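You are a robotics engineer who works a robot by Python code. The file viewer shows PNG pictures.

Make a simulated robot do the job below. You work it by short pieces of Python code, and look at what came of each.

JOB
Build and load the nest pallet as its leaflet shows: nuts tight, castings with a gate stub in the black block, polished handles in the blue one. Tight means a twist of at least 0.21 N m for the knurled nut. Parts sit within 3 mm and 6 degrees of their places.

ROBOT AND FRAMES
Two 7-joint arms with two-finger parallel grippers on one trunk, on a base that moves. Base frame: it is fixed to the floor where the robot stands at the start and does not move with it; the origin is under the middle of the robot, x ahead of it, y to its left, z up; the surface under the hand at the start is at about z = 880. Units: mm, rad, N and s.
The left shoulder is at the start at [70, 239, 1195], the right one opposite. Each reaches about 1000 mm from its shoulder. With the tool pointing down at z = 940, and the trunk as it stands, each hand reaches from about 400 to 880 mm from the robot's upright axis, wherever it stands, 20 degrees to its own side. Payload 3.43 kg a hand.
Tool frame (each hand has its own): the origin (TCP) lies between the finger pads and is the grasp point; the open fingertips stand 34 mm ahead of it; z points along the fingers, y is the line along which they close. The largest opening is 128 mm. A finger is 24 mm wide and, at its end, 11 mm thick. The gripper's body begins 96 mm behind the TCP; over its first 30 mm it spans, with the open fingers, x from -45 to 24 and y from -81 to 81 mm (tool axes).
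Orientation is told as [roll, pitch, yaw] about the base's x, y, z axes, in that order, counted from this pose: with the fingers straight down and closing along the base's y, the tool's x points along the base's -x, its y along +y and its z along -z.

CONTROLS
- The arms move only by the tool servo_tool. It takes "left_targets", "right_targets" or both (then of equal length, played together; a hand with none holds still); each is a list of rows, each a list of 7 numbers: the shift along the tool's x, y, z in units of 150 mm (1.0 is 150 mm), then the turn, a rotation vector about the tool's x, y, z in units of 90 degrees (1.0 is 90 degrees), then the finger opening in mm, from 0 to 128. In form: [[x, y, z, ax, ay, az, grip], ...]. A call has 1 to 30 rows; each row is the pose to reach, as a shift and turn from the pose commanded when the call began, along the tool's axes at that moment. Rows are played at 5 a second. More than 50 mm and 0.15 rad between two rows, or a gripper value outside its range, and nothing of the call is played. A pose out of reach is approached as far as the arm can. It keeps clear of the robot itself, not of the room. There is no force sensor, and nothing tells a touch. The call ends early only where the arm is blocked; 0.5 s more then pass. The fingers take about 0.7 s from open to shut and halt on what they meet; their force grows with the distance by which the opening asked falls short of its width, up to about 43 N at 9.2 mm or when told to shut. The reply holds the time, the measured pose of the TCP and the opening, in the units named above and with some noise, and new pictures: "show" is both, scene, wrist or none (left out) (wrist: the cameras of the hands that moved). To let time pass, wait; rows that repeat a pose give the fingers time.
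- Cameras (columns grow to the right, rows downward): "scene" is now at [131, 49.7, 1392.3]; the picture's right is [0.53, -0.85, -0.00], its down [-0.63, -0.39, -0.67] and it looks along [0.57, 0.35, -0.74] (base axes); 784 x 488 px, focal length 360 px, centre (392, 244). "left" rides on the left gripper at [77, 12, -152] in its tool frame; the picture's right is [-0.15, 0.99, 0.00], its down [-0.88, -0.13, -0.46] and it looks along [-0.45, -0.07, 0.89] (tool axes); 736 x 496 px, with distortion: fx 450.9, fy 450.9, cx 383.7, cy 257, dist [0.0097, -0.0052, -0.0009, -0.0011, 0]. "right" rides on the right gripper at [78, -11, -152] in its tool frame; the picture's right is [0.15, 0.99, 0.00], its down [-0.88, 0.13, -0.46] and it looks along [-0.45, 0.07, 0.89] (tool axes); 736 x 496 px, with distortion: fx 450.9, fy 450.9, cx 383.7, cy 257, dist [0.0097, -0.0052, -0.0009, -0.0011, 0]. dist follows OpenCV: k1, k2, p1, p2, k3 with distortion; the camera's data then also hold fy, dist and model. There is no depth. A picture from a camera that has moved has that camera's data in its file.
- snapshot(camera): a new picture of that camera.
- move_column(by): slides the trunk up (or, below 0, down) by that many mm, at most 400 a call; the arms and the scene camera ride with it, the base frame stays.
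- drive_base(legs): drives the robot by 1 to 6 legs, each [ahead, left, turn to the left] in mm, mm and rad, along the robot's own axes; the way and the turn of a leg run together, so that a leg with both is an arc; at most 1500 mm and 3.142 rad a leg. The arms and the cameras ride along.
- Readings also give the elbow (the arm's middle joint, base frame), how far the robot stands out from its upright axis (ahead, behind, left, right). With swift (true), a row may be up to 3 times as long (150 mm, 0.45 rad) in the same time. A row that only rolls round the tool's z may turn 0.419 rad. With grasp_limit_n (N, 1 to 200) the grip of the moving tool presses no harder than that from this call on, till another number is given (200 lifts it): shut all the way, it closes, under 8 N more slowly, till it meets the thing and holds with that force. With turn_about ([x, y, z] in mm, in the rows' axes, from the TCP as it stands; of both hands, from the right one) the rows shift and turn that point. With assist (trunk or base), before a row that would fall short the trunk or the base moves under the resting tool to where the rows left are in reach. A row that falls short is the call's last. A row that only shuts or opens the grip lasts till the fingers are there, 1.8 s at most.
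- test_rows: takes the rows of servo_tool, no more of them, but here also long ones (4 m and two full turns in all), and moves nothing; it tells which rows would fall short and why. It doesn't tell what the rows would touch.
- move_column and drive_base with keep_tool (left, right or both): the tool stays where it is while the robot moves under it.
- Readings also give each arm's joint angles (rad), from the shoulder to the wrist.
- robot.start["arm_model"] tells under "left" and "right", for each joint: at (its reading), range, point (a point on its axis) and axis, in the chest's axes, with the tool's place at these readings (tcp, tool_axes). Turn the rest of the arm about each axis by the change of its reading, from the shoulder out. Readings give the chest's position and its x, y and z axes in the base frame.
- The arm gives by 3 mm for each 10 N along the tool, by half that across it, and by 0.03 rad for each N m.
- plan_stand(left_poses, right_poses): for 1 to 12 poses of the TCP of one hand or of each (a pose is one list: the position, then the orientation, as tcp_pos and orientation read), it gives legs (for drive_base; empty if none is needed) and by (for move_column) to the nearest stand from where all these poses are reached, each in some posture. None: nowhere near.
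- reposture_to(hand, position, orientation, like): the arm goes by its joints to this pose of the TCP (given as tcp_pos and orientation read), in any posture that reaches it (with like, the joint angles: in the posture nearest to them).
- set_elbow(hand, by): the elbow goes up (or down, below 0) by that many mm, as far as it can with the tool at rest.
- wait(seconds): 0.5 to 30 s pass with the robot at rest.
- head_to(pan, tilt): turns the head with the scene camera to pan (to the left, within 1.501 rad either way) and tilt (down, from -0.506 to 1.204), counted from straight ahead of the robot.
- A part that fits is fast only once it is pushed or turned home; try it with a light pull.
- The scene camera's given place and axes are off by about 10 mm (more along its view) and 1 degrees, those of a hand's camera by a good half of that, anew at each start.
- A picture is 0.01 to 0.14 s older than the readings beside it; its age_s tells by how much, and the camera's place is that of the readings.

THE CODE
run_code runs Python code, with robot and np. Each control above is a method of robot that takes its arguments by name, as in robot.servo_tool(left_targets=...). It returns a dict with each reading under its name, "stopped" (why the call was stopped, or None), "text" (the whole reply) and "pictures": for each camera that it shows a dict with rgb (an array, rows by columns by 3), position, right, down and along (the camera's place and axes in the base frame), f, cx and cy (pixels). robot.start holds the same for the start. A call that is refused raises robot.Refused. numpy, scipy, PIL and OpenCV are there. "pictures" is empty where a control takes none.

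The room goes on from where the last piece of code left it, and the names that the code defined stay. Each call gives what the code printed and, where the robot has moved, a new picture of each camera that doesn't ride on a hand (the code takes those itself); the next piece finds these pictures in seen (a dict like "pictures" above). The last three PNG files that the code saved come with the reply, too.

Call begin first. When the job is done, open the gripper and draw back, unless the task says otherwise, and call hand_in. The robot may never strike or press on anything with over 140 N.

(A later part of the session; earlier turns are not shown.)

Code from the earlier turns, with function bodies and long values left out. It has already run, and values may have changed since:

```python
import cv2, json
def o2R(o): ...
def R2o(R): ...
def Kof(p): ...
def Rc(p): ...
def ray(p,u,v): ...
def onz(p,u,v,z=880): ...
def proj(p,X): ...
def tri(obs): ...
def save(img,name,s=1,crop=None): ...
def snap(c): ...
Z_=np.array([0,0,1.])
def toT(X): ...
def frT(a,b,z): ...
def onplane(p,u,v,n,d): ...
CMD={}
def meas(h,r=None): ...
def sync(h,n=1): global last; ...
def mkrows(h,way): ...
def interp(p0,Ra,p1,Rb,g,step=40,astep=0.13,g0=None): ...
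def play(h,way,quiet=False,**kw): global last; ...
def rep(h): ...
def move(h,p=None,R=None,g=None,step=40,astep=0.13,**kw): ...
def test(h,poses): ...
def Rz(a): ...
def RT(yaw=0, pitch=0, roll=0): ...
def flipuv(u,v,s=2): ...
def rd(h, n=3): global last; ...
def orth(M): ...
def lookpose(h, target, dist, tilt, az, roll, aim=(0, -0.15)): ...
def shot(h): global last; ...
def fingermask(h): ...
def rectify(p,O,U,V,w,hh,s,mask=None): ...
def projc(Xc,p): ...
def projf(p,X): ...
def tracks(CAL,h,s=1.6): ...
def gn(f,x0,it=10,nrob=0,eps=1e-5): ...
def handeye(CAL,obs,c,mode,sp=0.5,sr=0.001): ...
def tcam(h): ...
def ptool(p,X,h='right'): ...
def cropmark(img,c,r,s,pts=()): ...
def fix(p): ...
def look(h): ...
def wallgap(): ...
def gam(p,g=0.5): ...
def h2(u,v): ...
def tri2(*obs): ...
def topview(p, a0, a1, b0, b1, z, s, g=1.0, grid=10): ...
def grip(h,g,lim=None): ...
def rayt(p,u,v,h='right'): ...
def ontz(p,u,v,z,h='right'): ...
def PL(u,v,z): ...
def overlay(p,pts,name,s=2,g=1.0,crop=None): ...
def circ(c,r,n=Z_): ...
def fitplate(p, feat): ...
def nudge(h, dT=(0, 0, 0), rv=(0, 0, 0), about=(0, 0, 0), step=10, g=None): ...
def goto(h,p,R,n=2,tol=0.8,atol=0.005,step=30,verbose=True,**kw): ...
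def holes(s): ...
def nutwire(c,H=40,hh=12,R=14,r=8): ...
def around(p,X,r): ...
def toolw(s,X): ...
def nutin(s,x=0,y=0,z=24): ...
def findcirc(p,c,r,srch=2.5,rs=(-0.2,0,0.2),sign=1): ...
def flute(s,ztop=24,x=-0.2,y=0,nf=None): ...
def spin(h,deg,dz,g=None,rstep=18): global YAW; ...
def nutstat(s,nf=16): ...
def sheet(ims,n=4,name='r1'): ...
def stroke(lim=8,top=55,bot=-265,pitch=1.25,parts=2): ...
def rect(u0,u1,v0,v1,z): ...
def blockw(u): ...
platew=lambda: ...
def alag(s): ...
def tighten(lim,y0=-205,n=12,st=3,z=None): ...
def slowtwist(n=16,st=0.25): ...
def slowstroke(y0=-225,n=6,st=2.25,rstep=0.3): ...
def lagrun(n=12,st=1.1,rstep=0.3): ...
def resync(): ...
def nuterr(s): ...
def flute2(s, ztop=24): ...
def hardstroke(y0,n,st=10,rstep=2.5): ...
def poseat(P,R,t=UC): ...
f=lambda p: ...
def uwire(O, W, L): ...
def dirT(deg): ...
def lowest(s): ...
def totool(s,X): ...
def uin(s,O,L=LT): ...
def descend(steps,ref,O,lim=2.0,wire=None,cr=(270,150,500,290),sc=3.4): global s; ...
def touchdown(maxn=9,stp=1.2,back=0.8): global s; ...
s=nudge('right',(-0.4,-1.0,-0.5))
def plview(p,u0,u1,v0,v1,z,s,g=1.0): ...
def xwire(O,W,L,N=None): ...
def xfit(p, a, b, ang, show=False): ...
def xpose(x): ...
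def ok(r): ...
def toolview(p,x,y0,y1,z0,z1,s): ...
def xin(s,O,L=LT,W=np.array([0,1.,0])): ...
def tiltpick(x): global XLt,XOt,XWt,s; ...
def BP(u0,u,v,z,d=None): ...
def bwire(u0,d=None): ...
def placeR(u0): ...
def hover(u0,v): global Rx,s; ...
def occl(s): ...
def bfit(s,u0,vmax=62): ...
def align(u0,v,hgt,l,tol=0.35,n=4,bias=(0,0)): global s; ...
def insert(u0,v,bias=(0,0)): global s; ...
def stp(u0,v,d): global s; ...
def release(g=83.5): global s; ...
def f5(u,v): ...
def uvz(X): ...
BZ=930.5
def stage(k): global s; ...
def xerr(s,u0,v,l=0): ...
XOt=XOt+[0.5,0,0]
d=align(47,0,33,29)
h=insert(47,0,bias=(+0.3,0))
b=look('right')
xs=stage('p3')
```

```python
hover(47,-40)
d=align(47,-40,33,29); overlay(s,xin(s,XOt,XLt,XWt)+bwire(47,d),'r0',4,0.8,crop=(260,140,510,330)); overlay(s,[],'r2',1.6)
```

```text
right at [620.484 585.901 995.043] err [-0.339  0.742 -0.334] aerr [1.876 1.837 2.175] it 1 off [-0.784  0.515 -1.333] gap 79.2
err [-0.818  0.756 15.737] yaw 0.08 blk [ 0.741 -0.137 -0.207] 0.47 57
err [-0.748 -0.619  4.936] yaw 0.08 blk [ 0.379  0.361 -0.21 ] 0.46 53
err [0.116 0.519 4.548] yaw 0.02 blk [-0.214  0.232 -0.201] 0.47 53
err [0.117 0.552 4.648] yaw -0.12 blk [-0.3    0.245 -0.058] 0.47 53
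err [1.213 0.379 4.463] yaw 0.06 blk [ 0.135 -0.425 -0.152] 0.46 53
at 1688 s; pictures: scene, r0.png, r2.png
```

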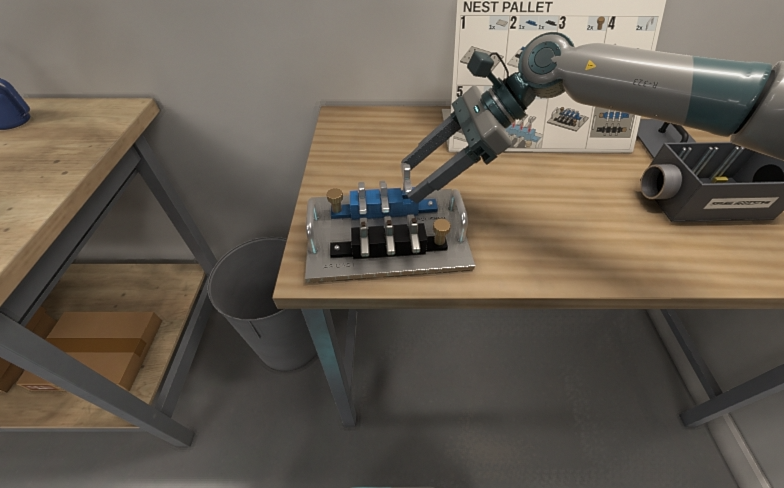

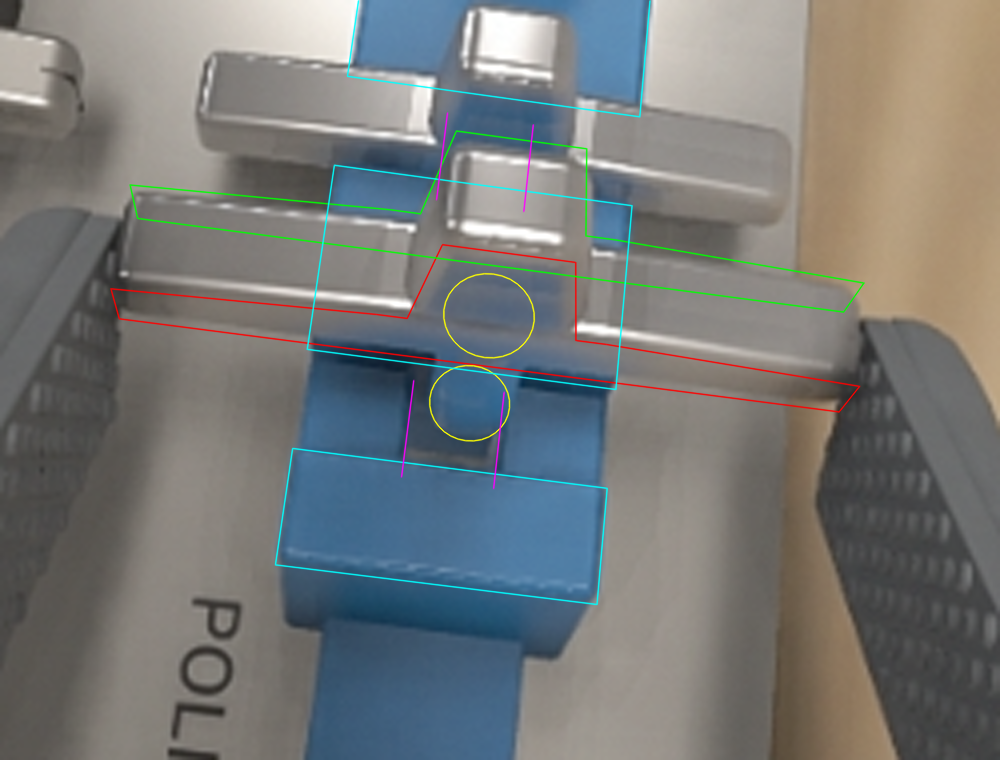

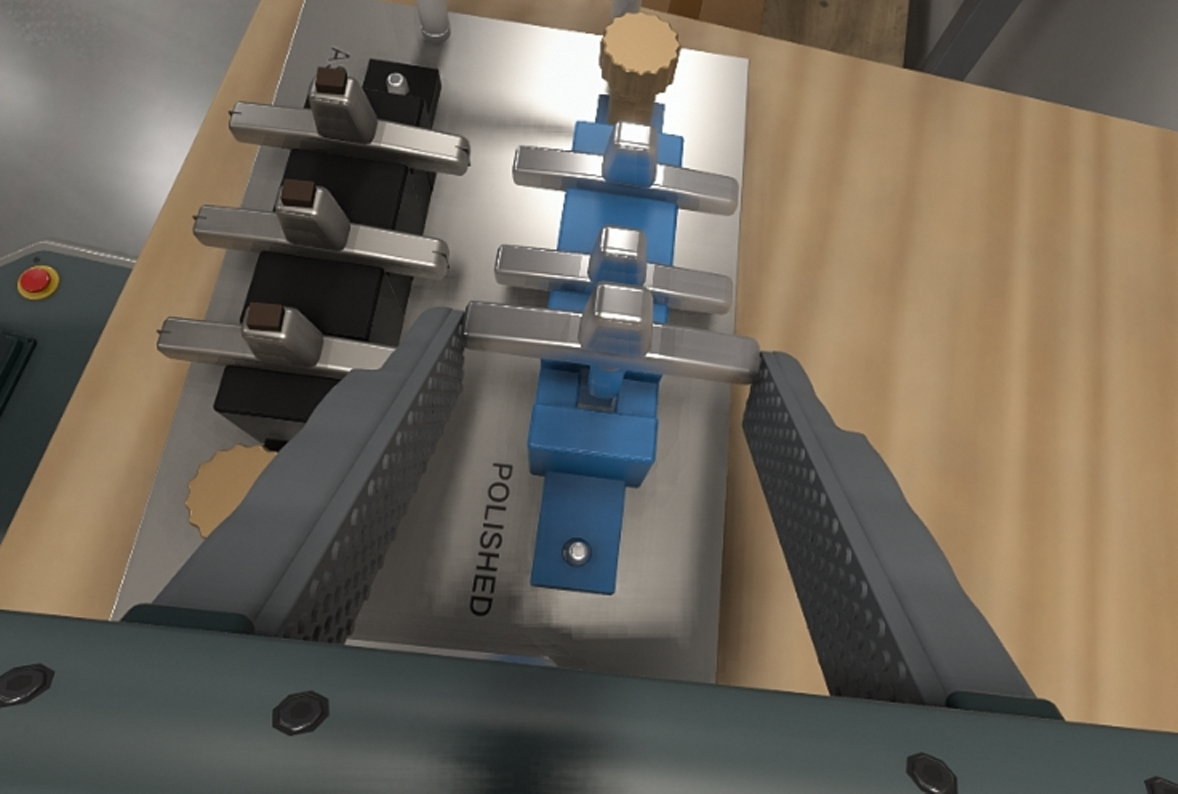

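```python
d=align(47,-40,33,29,tol=0.6,n=3)
h=insert(47,-40,bias=(+0.3,0)); print(h); overlay(s,[],'r2',1.6)
```

```text
err [1.213 0.379 4.463] yaw 0.06 blk [ 0.135 -0.425 -0.152] 0.46 53
err [0.362 0.591 3.712] yaw 0.02 blk [-0.147 -1.279 -0.083] 0.47 46
err [-0.56  -0.163  4.98 ] yaw -0.03 blk [-0.584 -0.573 -0.117] 0.47 53
l0 1.7191191678312099
h 31.0 xy [-0.253 -1.235] yaw 0.00 lag 2.10 gap 79.2
h 27.6 xy [ 0.554 -0.695] yaw -0.11 lag 1.69 gap 79.2
h 23.8 xy [0.931 0.061] yaw 0.02 lag 0.89 gap 79.2
h 22.7 xy [1.061 0.287] yaw 0.01 lag 2.78 gap 79.2
h 18.8 xy [-0.205 -0.15 ] yaw 0.06 lag 2.89 gap 79.2
h 13.0 xy [-0.099  0.177] yaw 0.02 lag 2.06 gap 79.2
h 8.8 xy [0.019 0.274] yaw 0.12 lag 2.87 gap 79.2
err [-0.281  0.274  8.76 ] yaw 0.12 blk [-0.187 -0.006 -0.232] 0.56 50
err [-0.066  0.247  1.008] yaw 0.23 blk [ 0.151 -0.291 -0.348] 0.66 43
err [ 0.03  -0.808  2.309] yaw 0.23 blk [ 0.381  0.381 -0.395] 0.65 49
err [-0.916  0.469  2.113] yaw 0.17 blk [-0.81  -0.775 -0.27 ] 0.61 55
h -0.4 xy [0.195 1.894] yaw 0.15 lag 0.53 gap 79.2
h -0.5 xy [0.272 2.213] yaw 0.19 lag 2.43 gap 79.2
h -3.2 xy [-0.376  1.877] yaw 0.22 lag 1.72 gap 79.2
h -4.8 xy [-0.4    1.974] yaw 0.25 lag 2.00 gap 79.2
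h -4.2 xy [-0.396  2.007] yaw 0.21 lag 4.44 gap 79.2
-4.245817090068954
at 1708 s; pictures: scene, r1.png, r2.png
```

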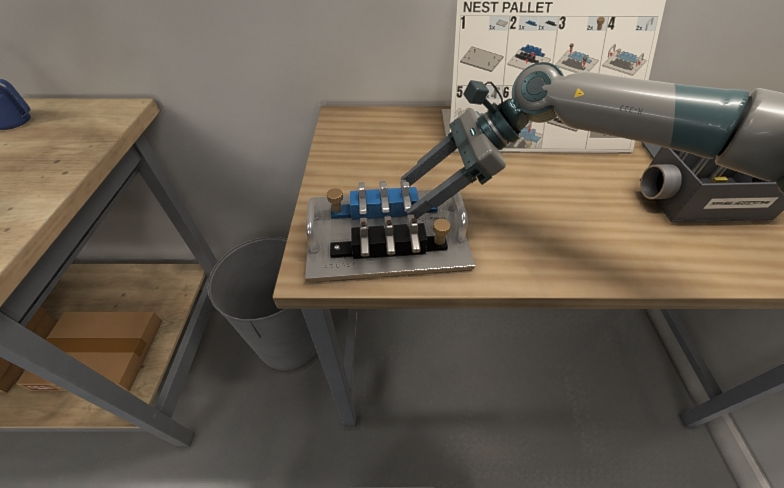

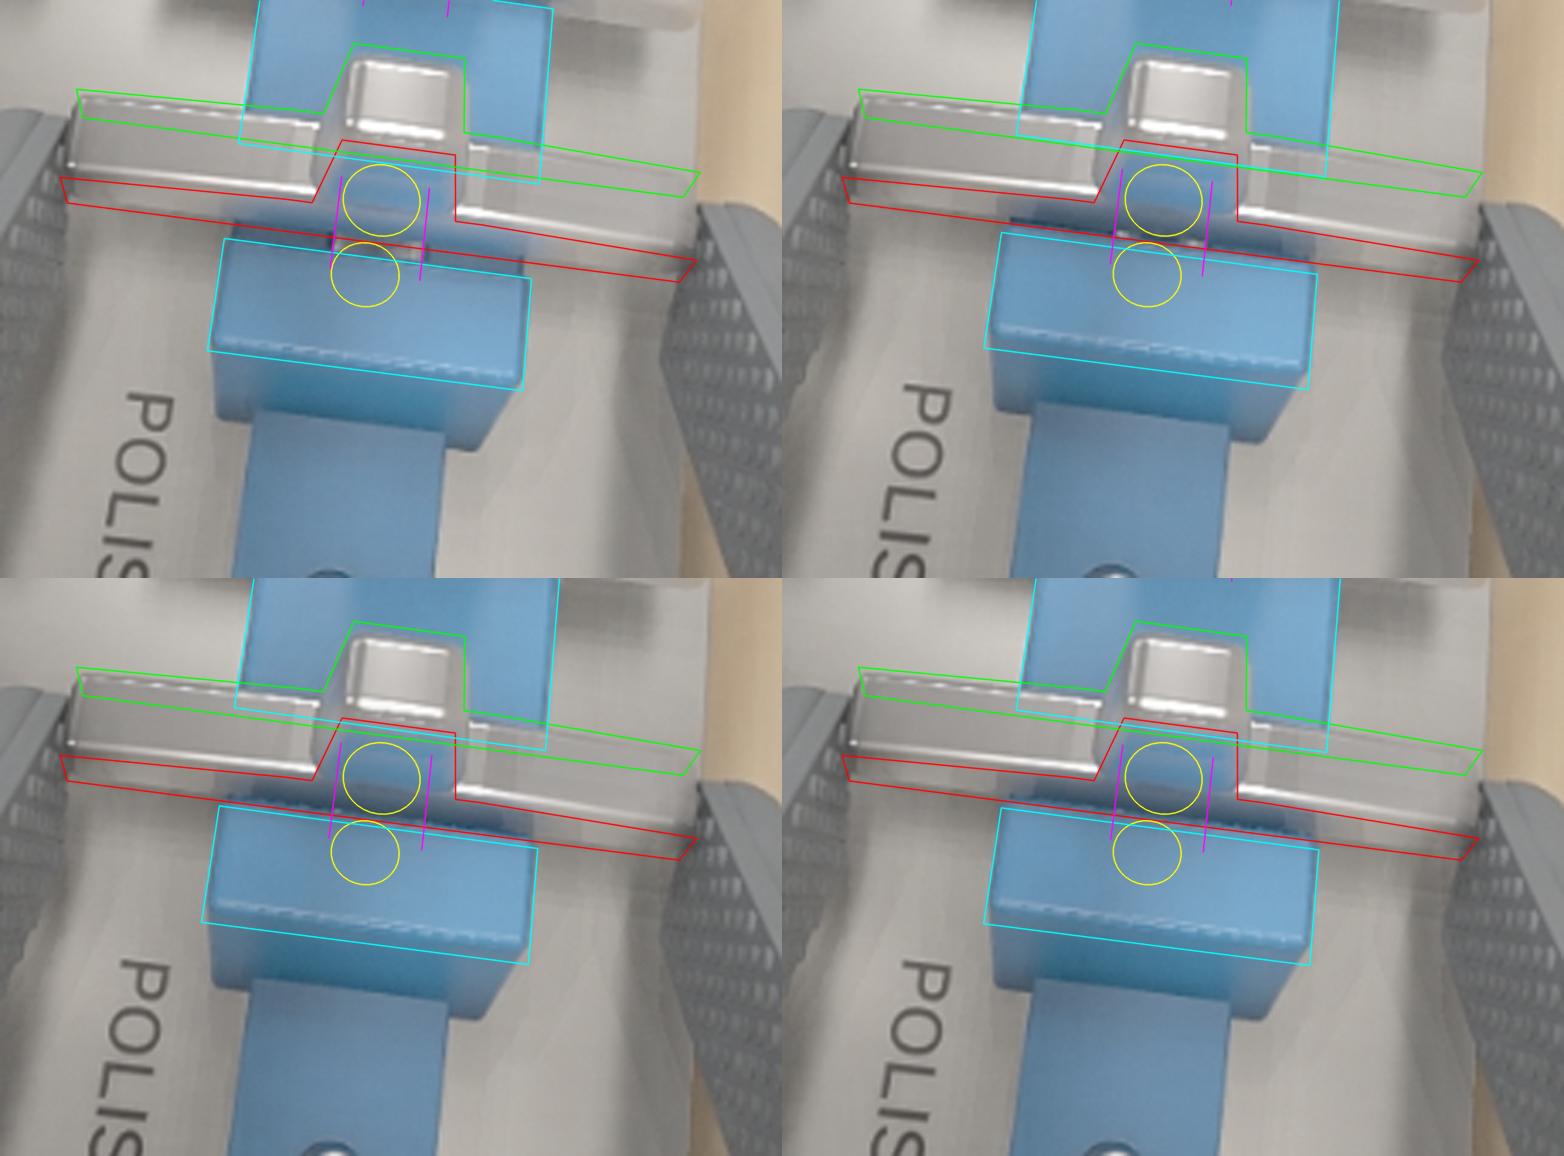

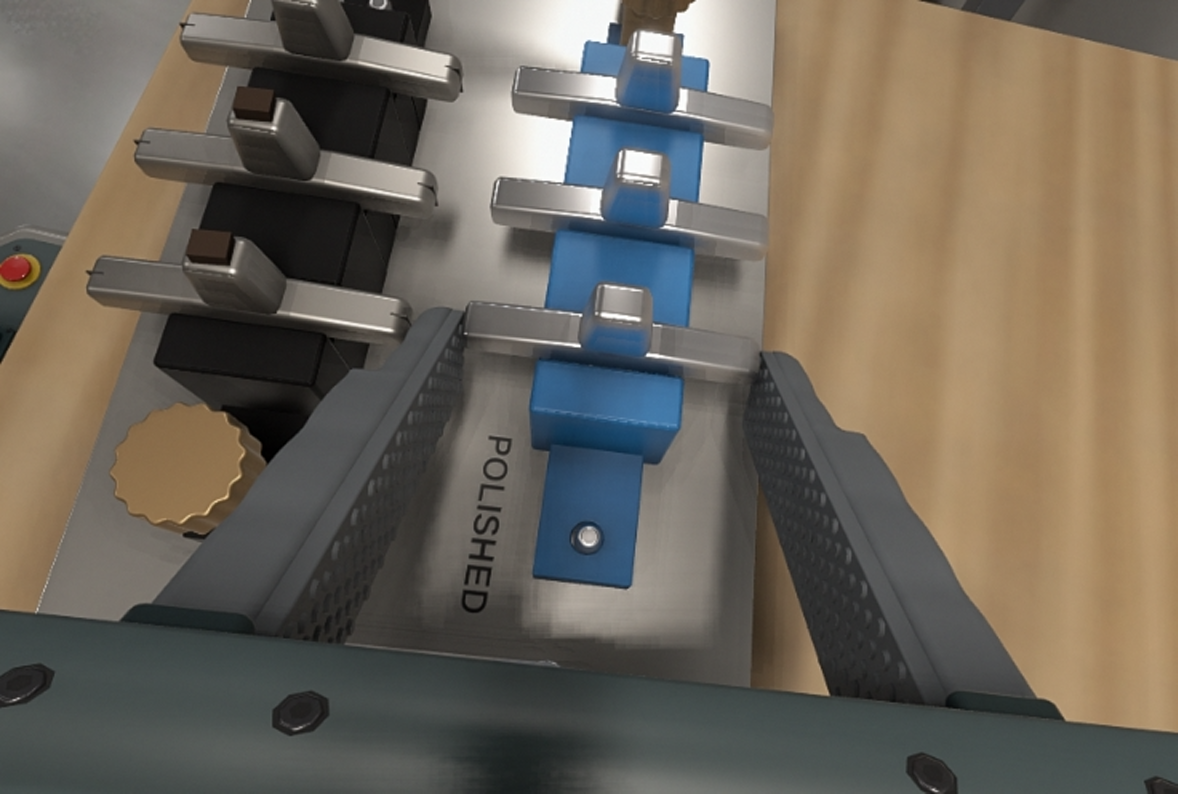

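```python
stp(47,-40,(0.7,0,2.5))
a=release(83); b=look('right'); overlay(a,[],'r1',1.6); overlay(b,[],'r2',1.6)
```

```text
(0.7, 0, 2.5) h -4.2 xy [0.398 1.31 ] yaw 0.19 lag [ 0.312 -1.516  2.168]
gap 83.1
at 1715 s; pictures: scene, r1.png, r2.png
```

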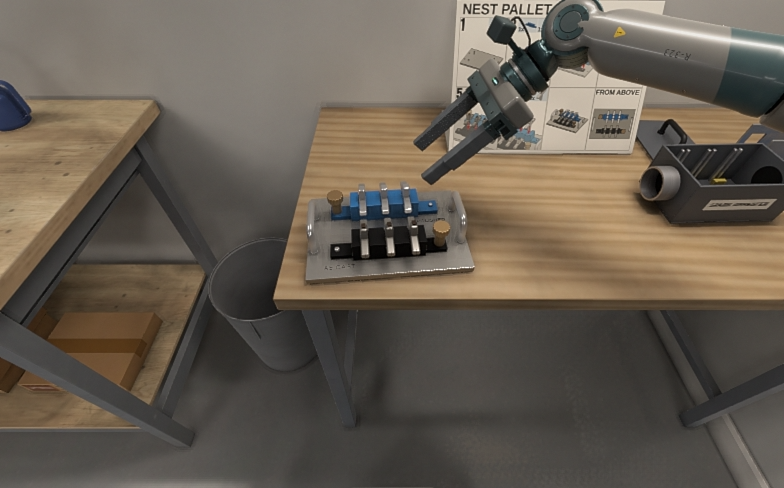

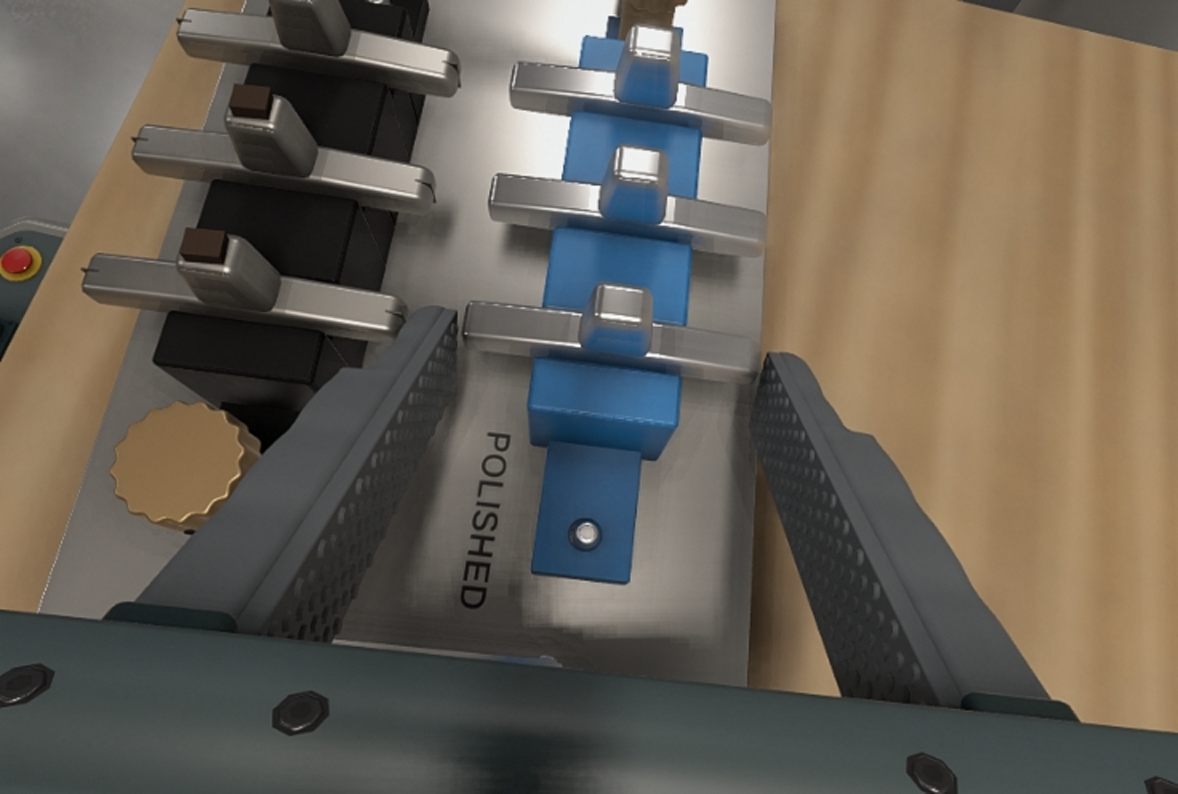

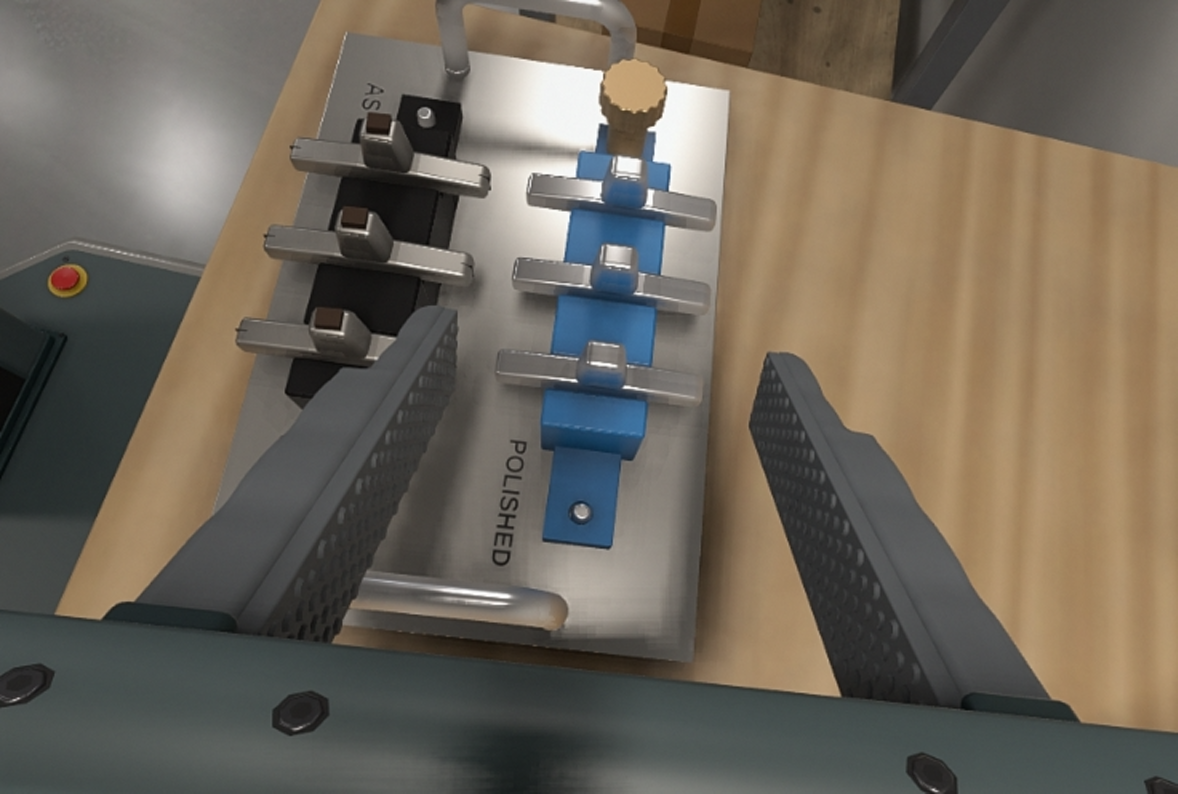

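```python
ok(move('right',CMD['right'][0]+Z_*40,step=20,quiet=True))
ok(move('right',frT(560,640,1070),RT(-40,0),g=128,quiet=True))
ok(move('right',frT(600,650,1040),RT(5,0),quiet=True)); t=look('right'); overlay(t,[],'r0',2,0.85)
ok(move('right',frT(520,650,1050),RT(5,16),quiet=True))
ok(move('right',frT(480,650,1005),RT(5,32),quiet=True)); f=look('right'); overlay(f,[],'r1',2,0.85)
def allw():
    out=[]
    for u0 in (-47,47):
        for v in (-40,0,40):
            O=BP(u0,0,v,BZ-4.2); W=BP(u0,1,v,BZ)-BP(u0,0,v,BZ); out+=xwire(O,W,-Z_)[:2]
    return out
overlay(f,allw(),'r2',3.4,0.85,crop=(160,20,620,330))
```

```text
at 1724 s; pictures: scene, r0.png, r1.png, r2.png
```

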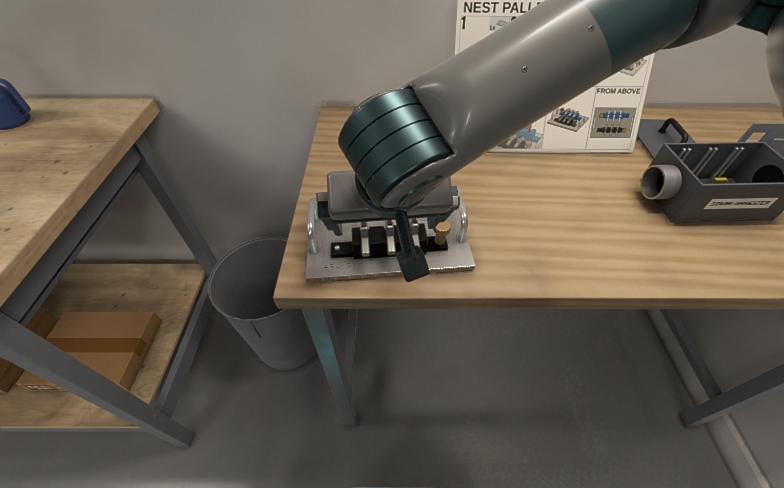

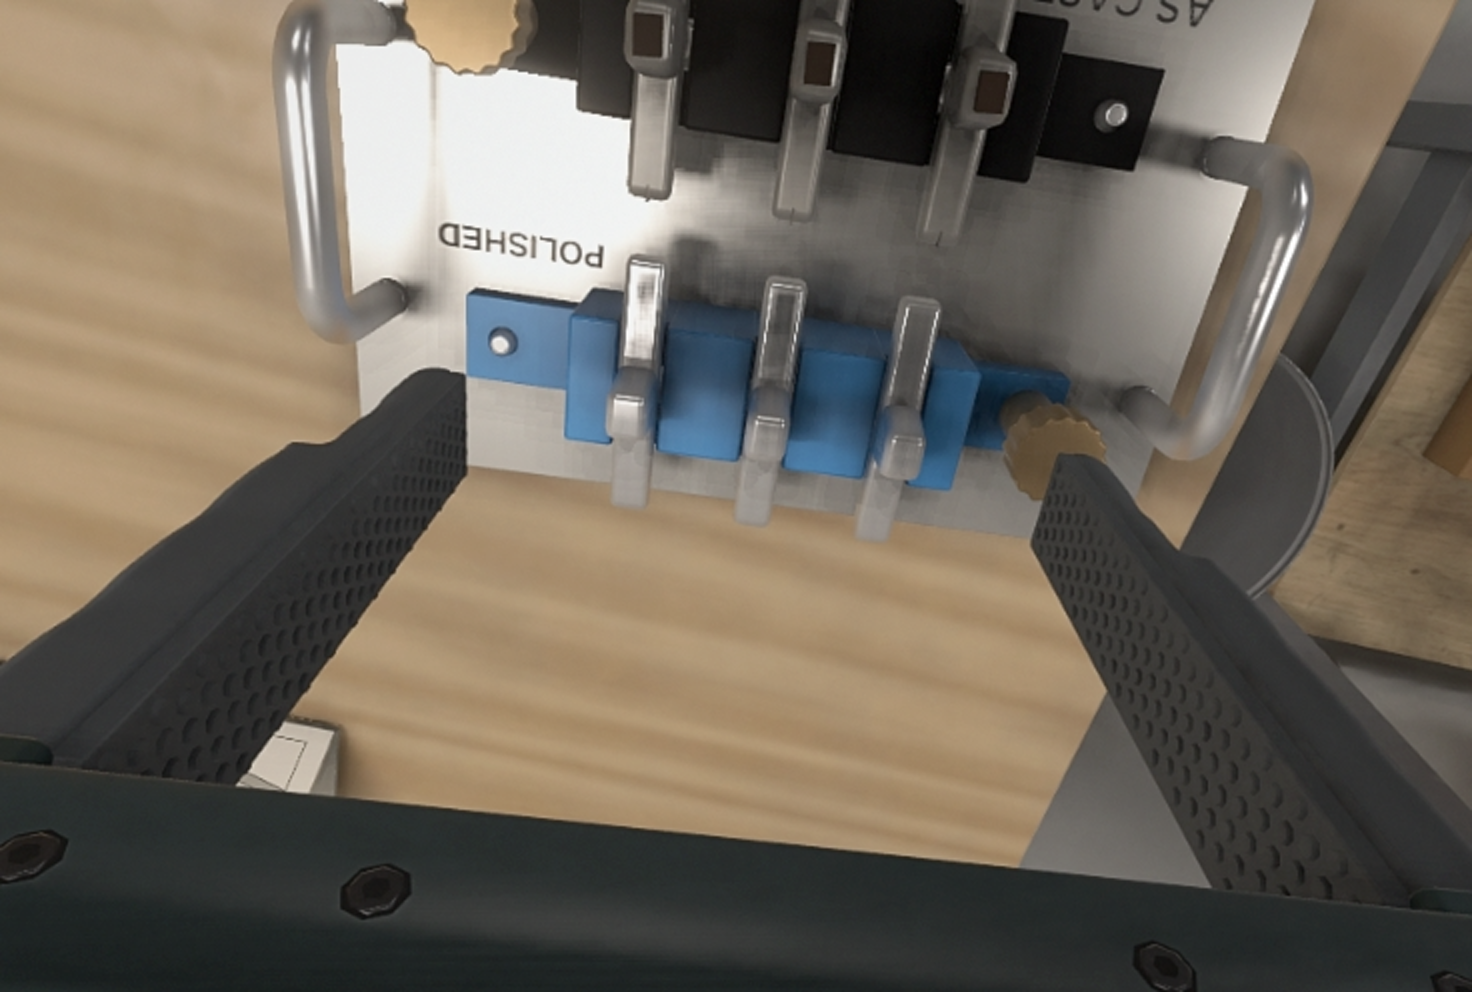

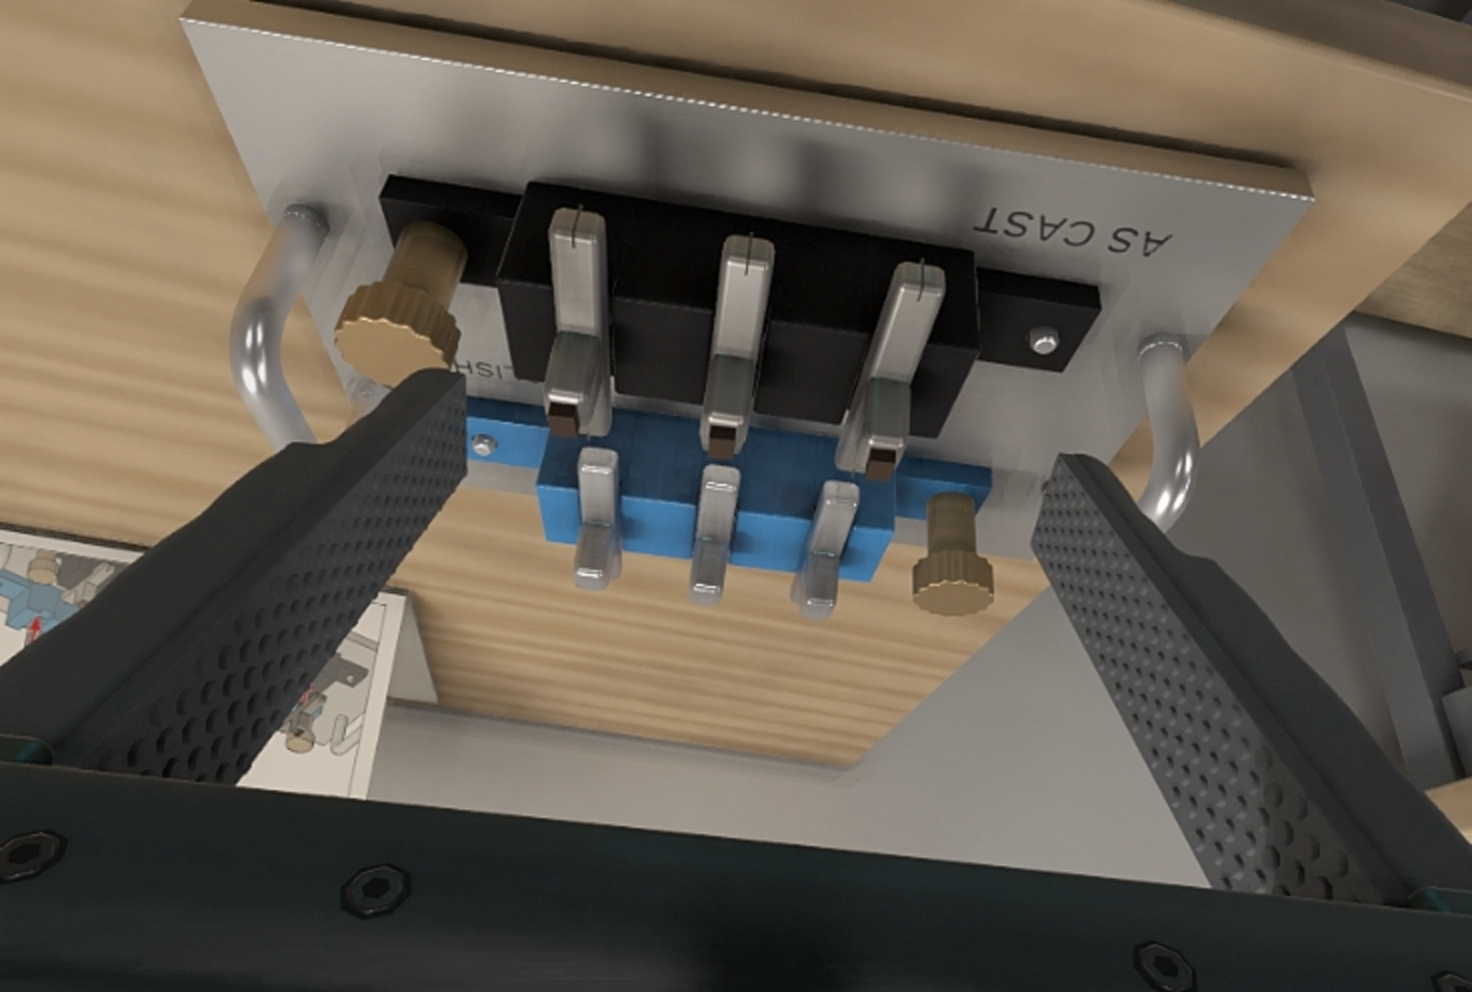

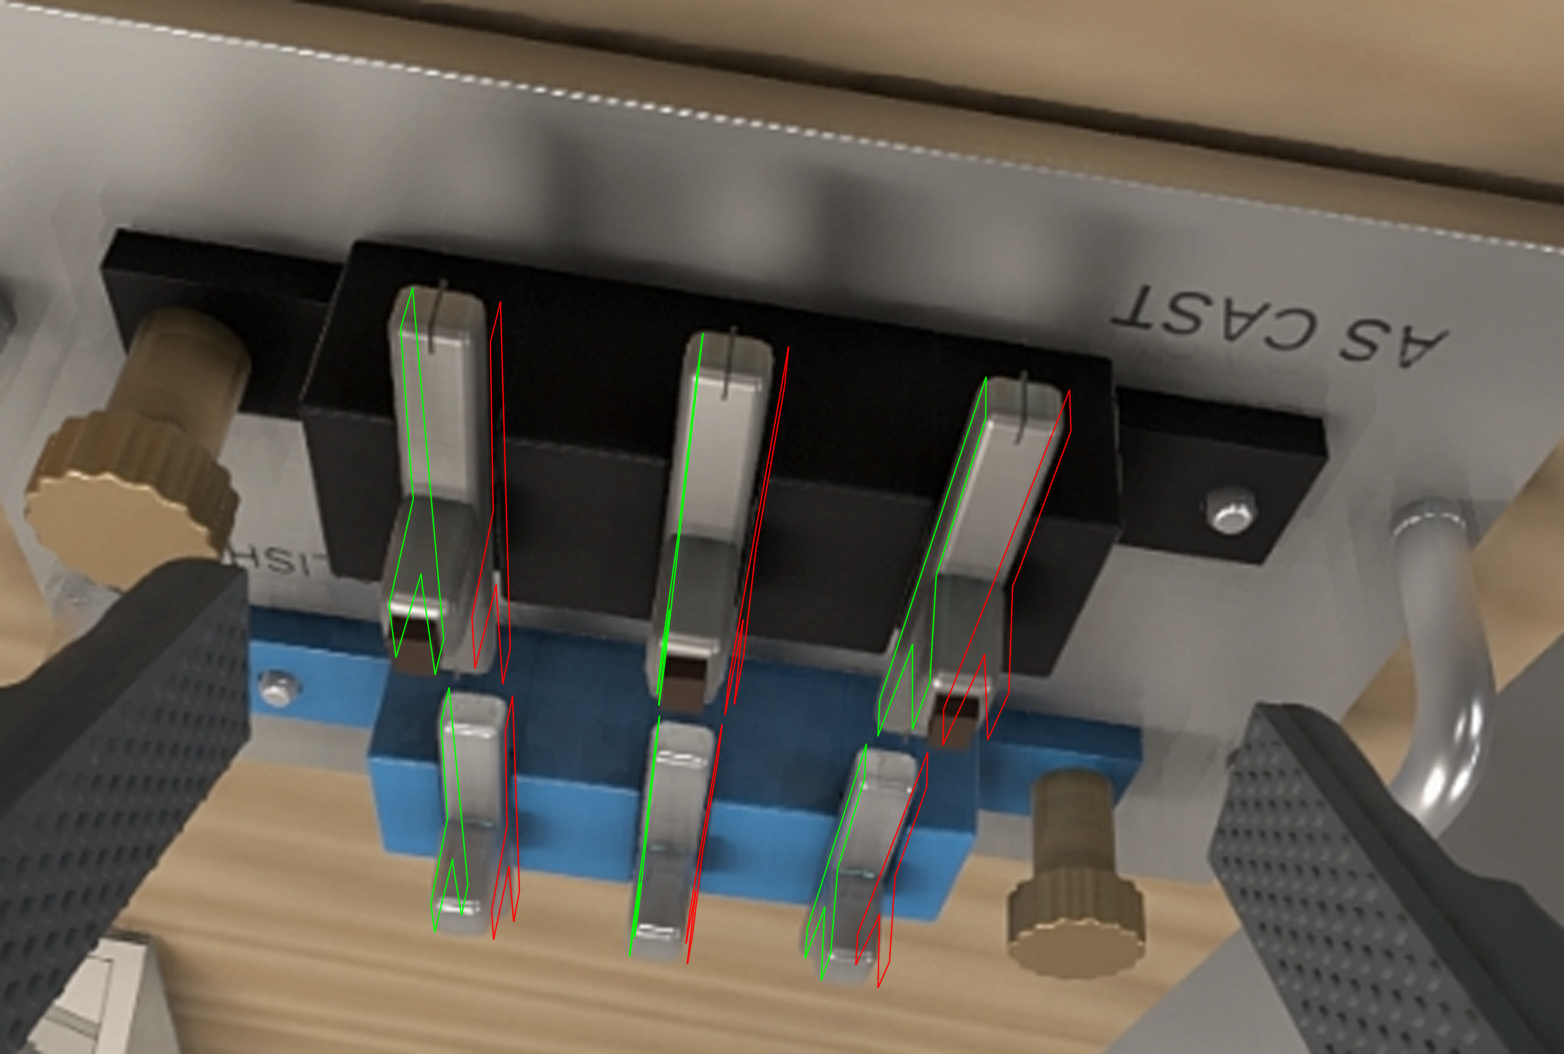

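```python
ok(move('right',frT(490,640,1090),RT(0,16),quiet=True))
ok(move('right',frT(500,450,1130),RT(-30,0),quiet=True))
ok(move('right',frT(470,230,1150),RT(-30,0),quiet=True))
r=robot.wait(seconds=2.0)
print(r['text'][:900])
sc=robot.snapshot(camera='scene')['pictures']['scene']
save(cv2.resize(sc['rgb'][0:310,260:700],None,fx=3.5,fy=3.5,interpolation=cv2.INTER_CUBIC),'r0')
save(cv2.resize(robot.start['pictures']['scene']['rgb'],None,fx=1.6,fy=1.6,interpolation=cv2.INTER_CUBIC),'r1')
```

```text
time_s: 1730.3
left_tcp_pos: [-29.6, 1156.1, 1223.6]
left_orientation: [0.001, -0.004, 0.692]
left_finger_gap: 128.2
left_joint angles: [0.112, 2.159, 0.237, 2.019, 2.244, -1.6, 0.845]
left_elbow: [-370.4, 1179.1, 1431.1]
right_tcp_pos: [364.4, 374.5, 1152.9]
right_orientation: [0.001, 0.001, -0.182]
right_finger_gap: 128.0
right_joint angles: [2.169, 1.161, -1.752, 1.918, -1.216, 1.833, -1.833]
right_elbow: [197.1, 96.7, 1291.8]
trunk travel left (down, up): [-663.0, 277.0]
robot x, y, heading: [-238.4, 601.7, 0.346]
stands out: [547.0, 299.0, 679.0, 697.0]
chest position: [-235.4, 598.3, 1182.4]
chest axes: [[0.9409, 0.3386, -0.0024], [-0.3386, 0.9409, 0.0], [0.0023, 0.0008, 1.0]]
head pan, tilt: [-0.002, 0.852]
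at 1730 s; pictures: scene, r0.png, r1.png
```

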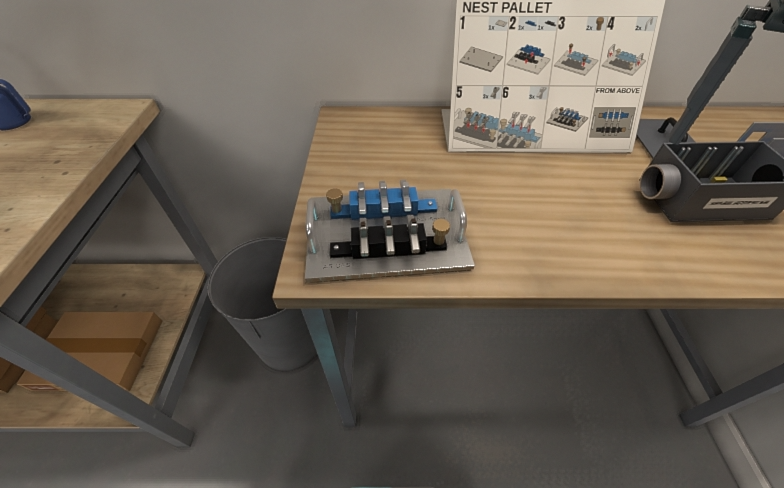

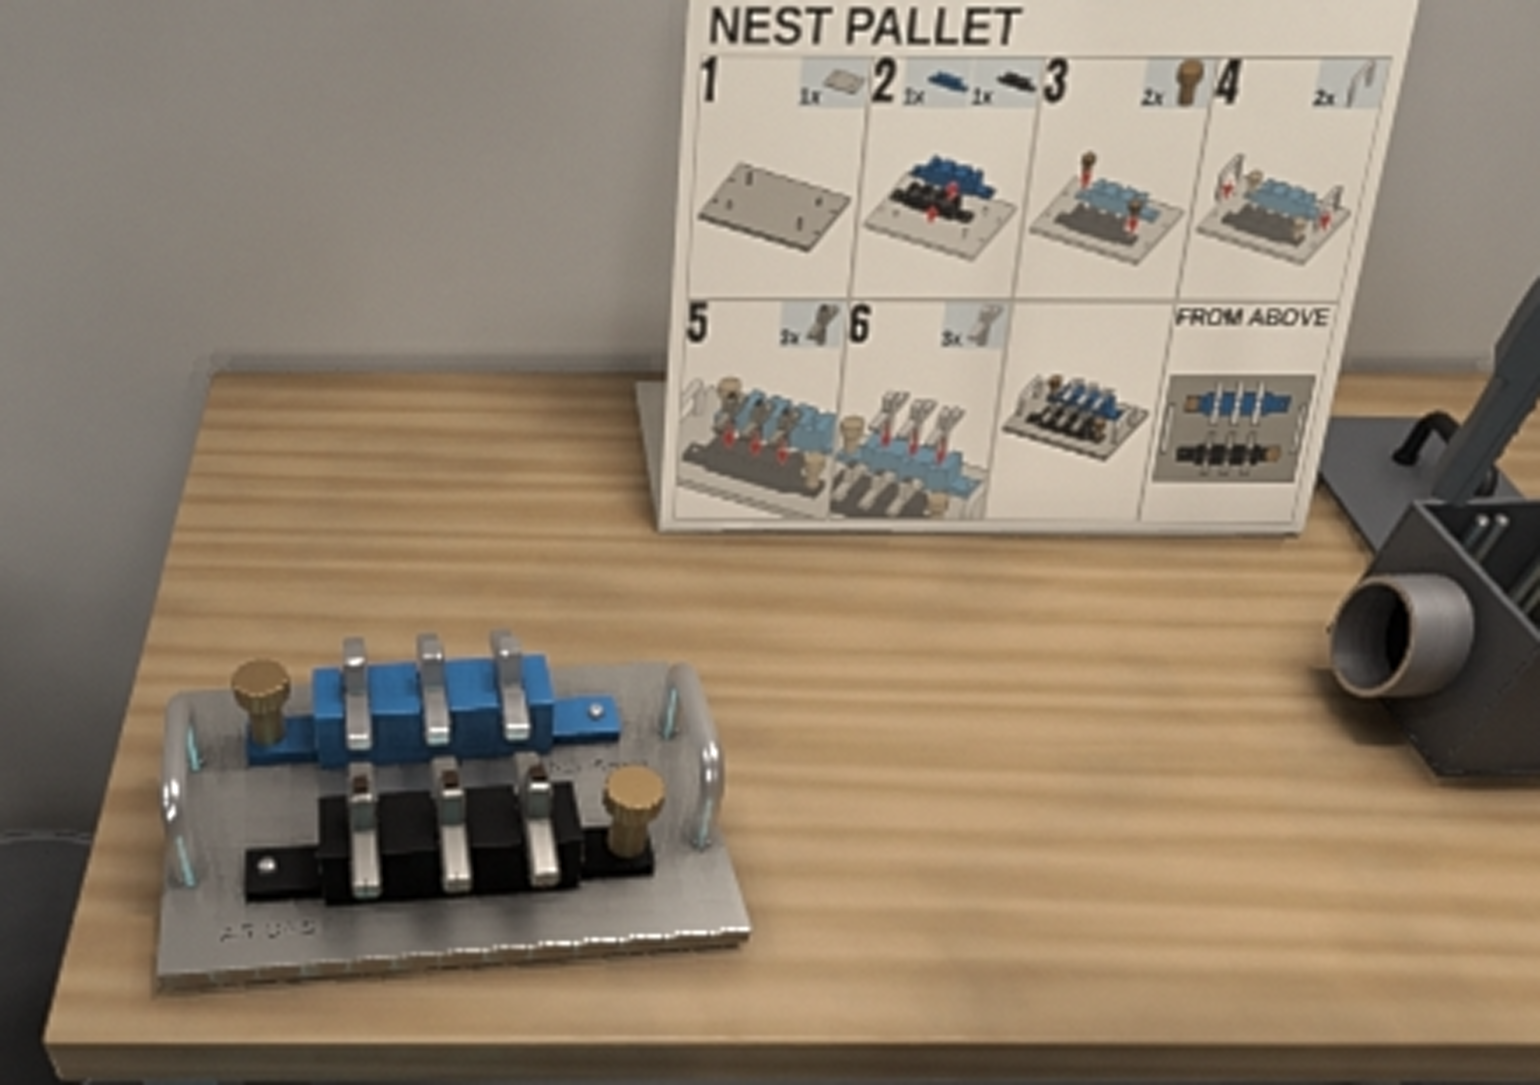

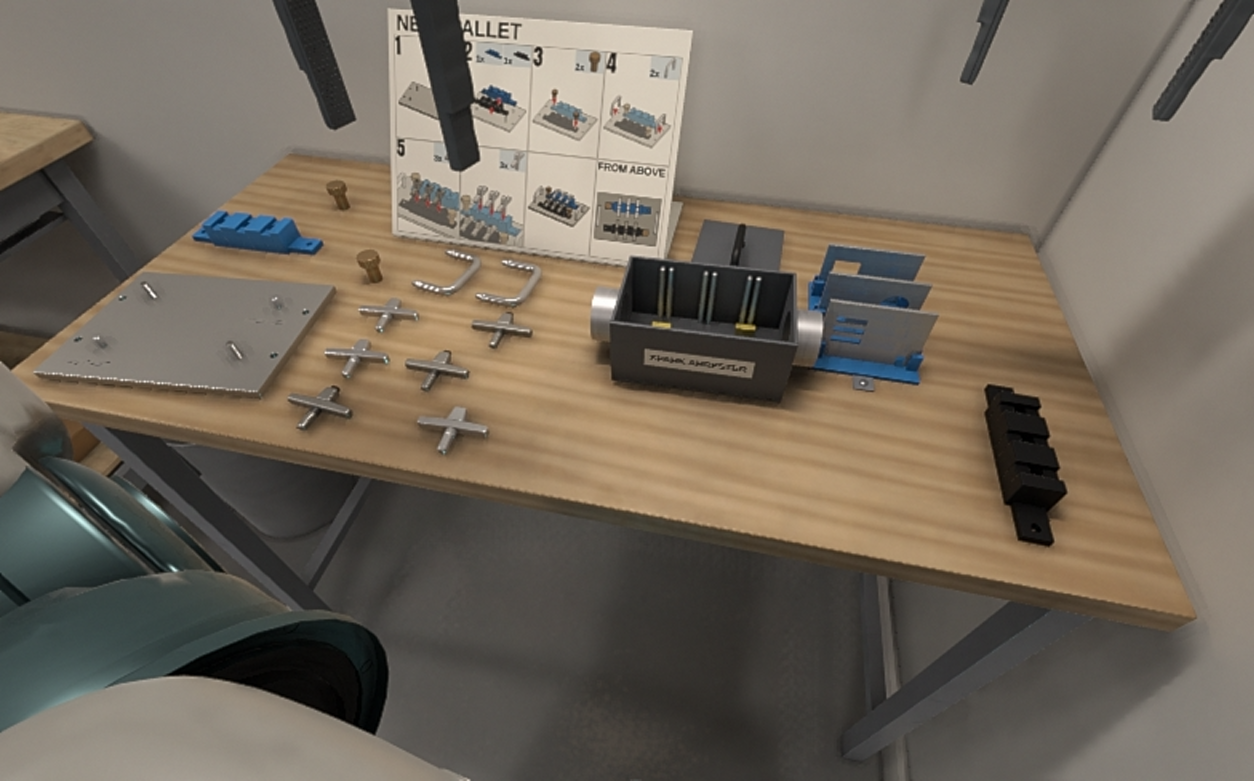

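Request:
hand_in()

```text
Handed in.
```

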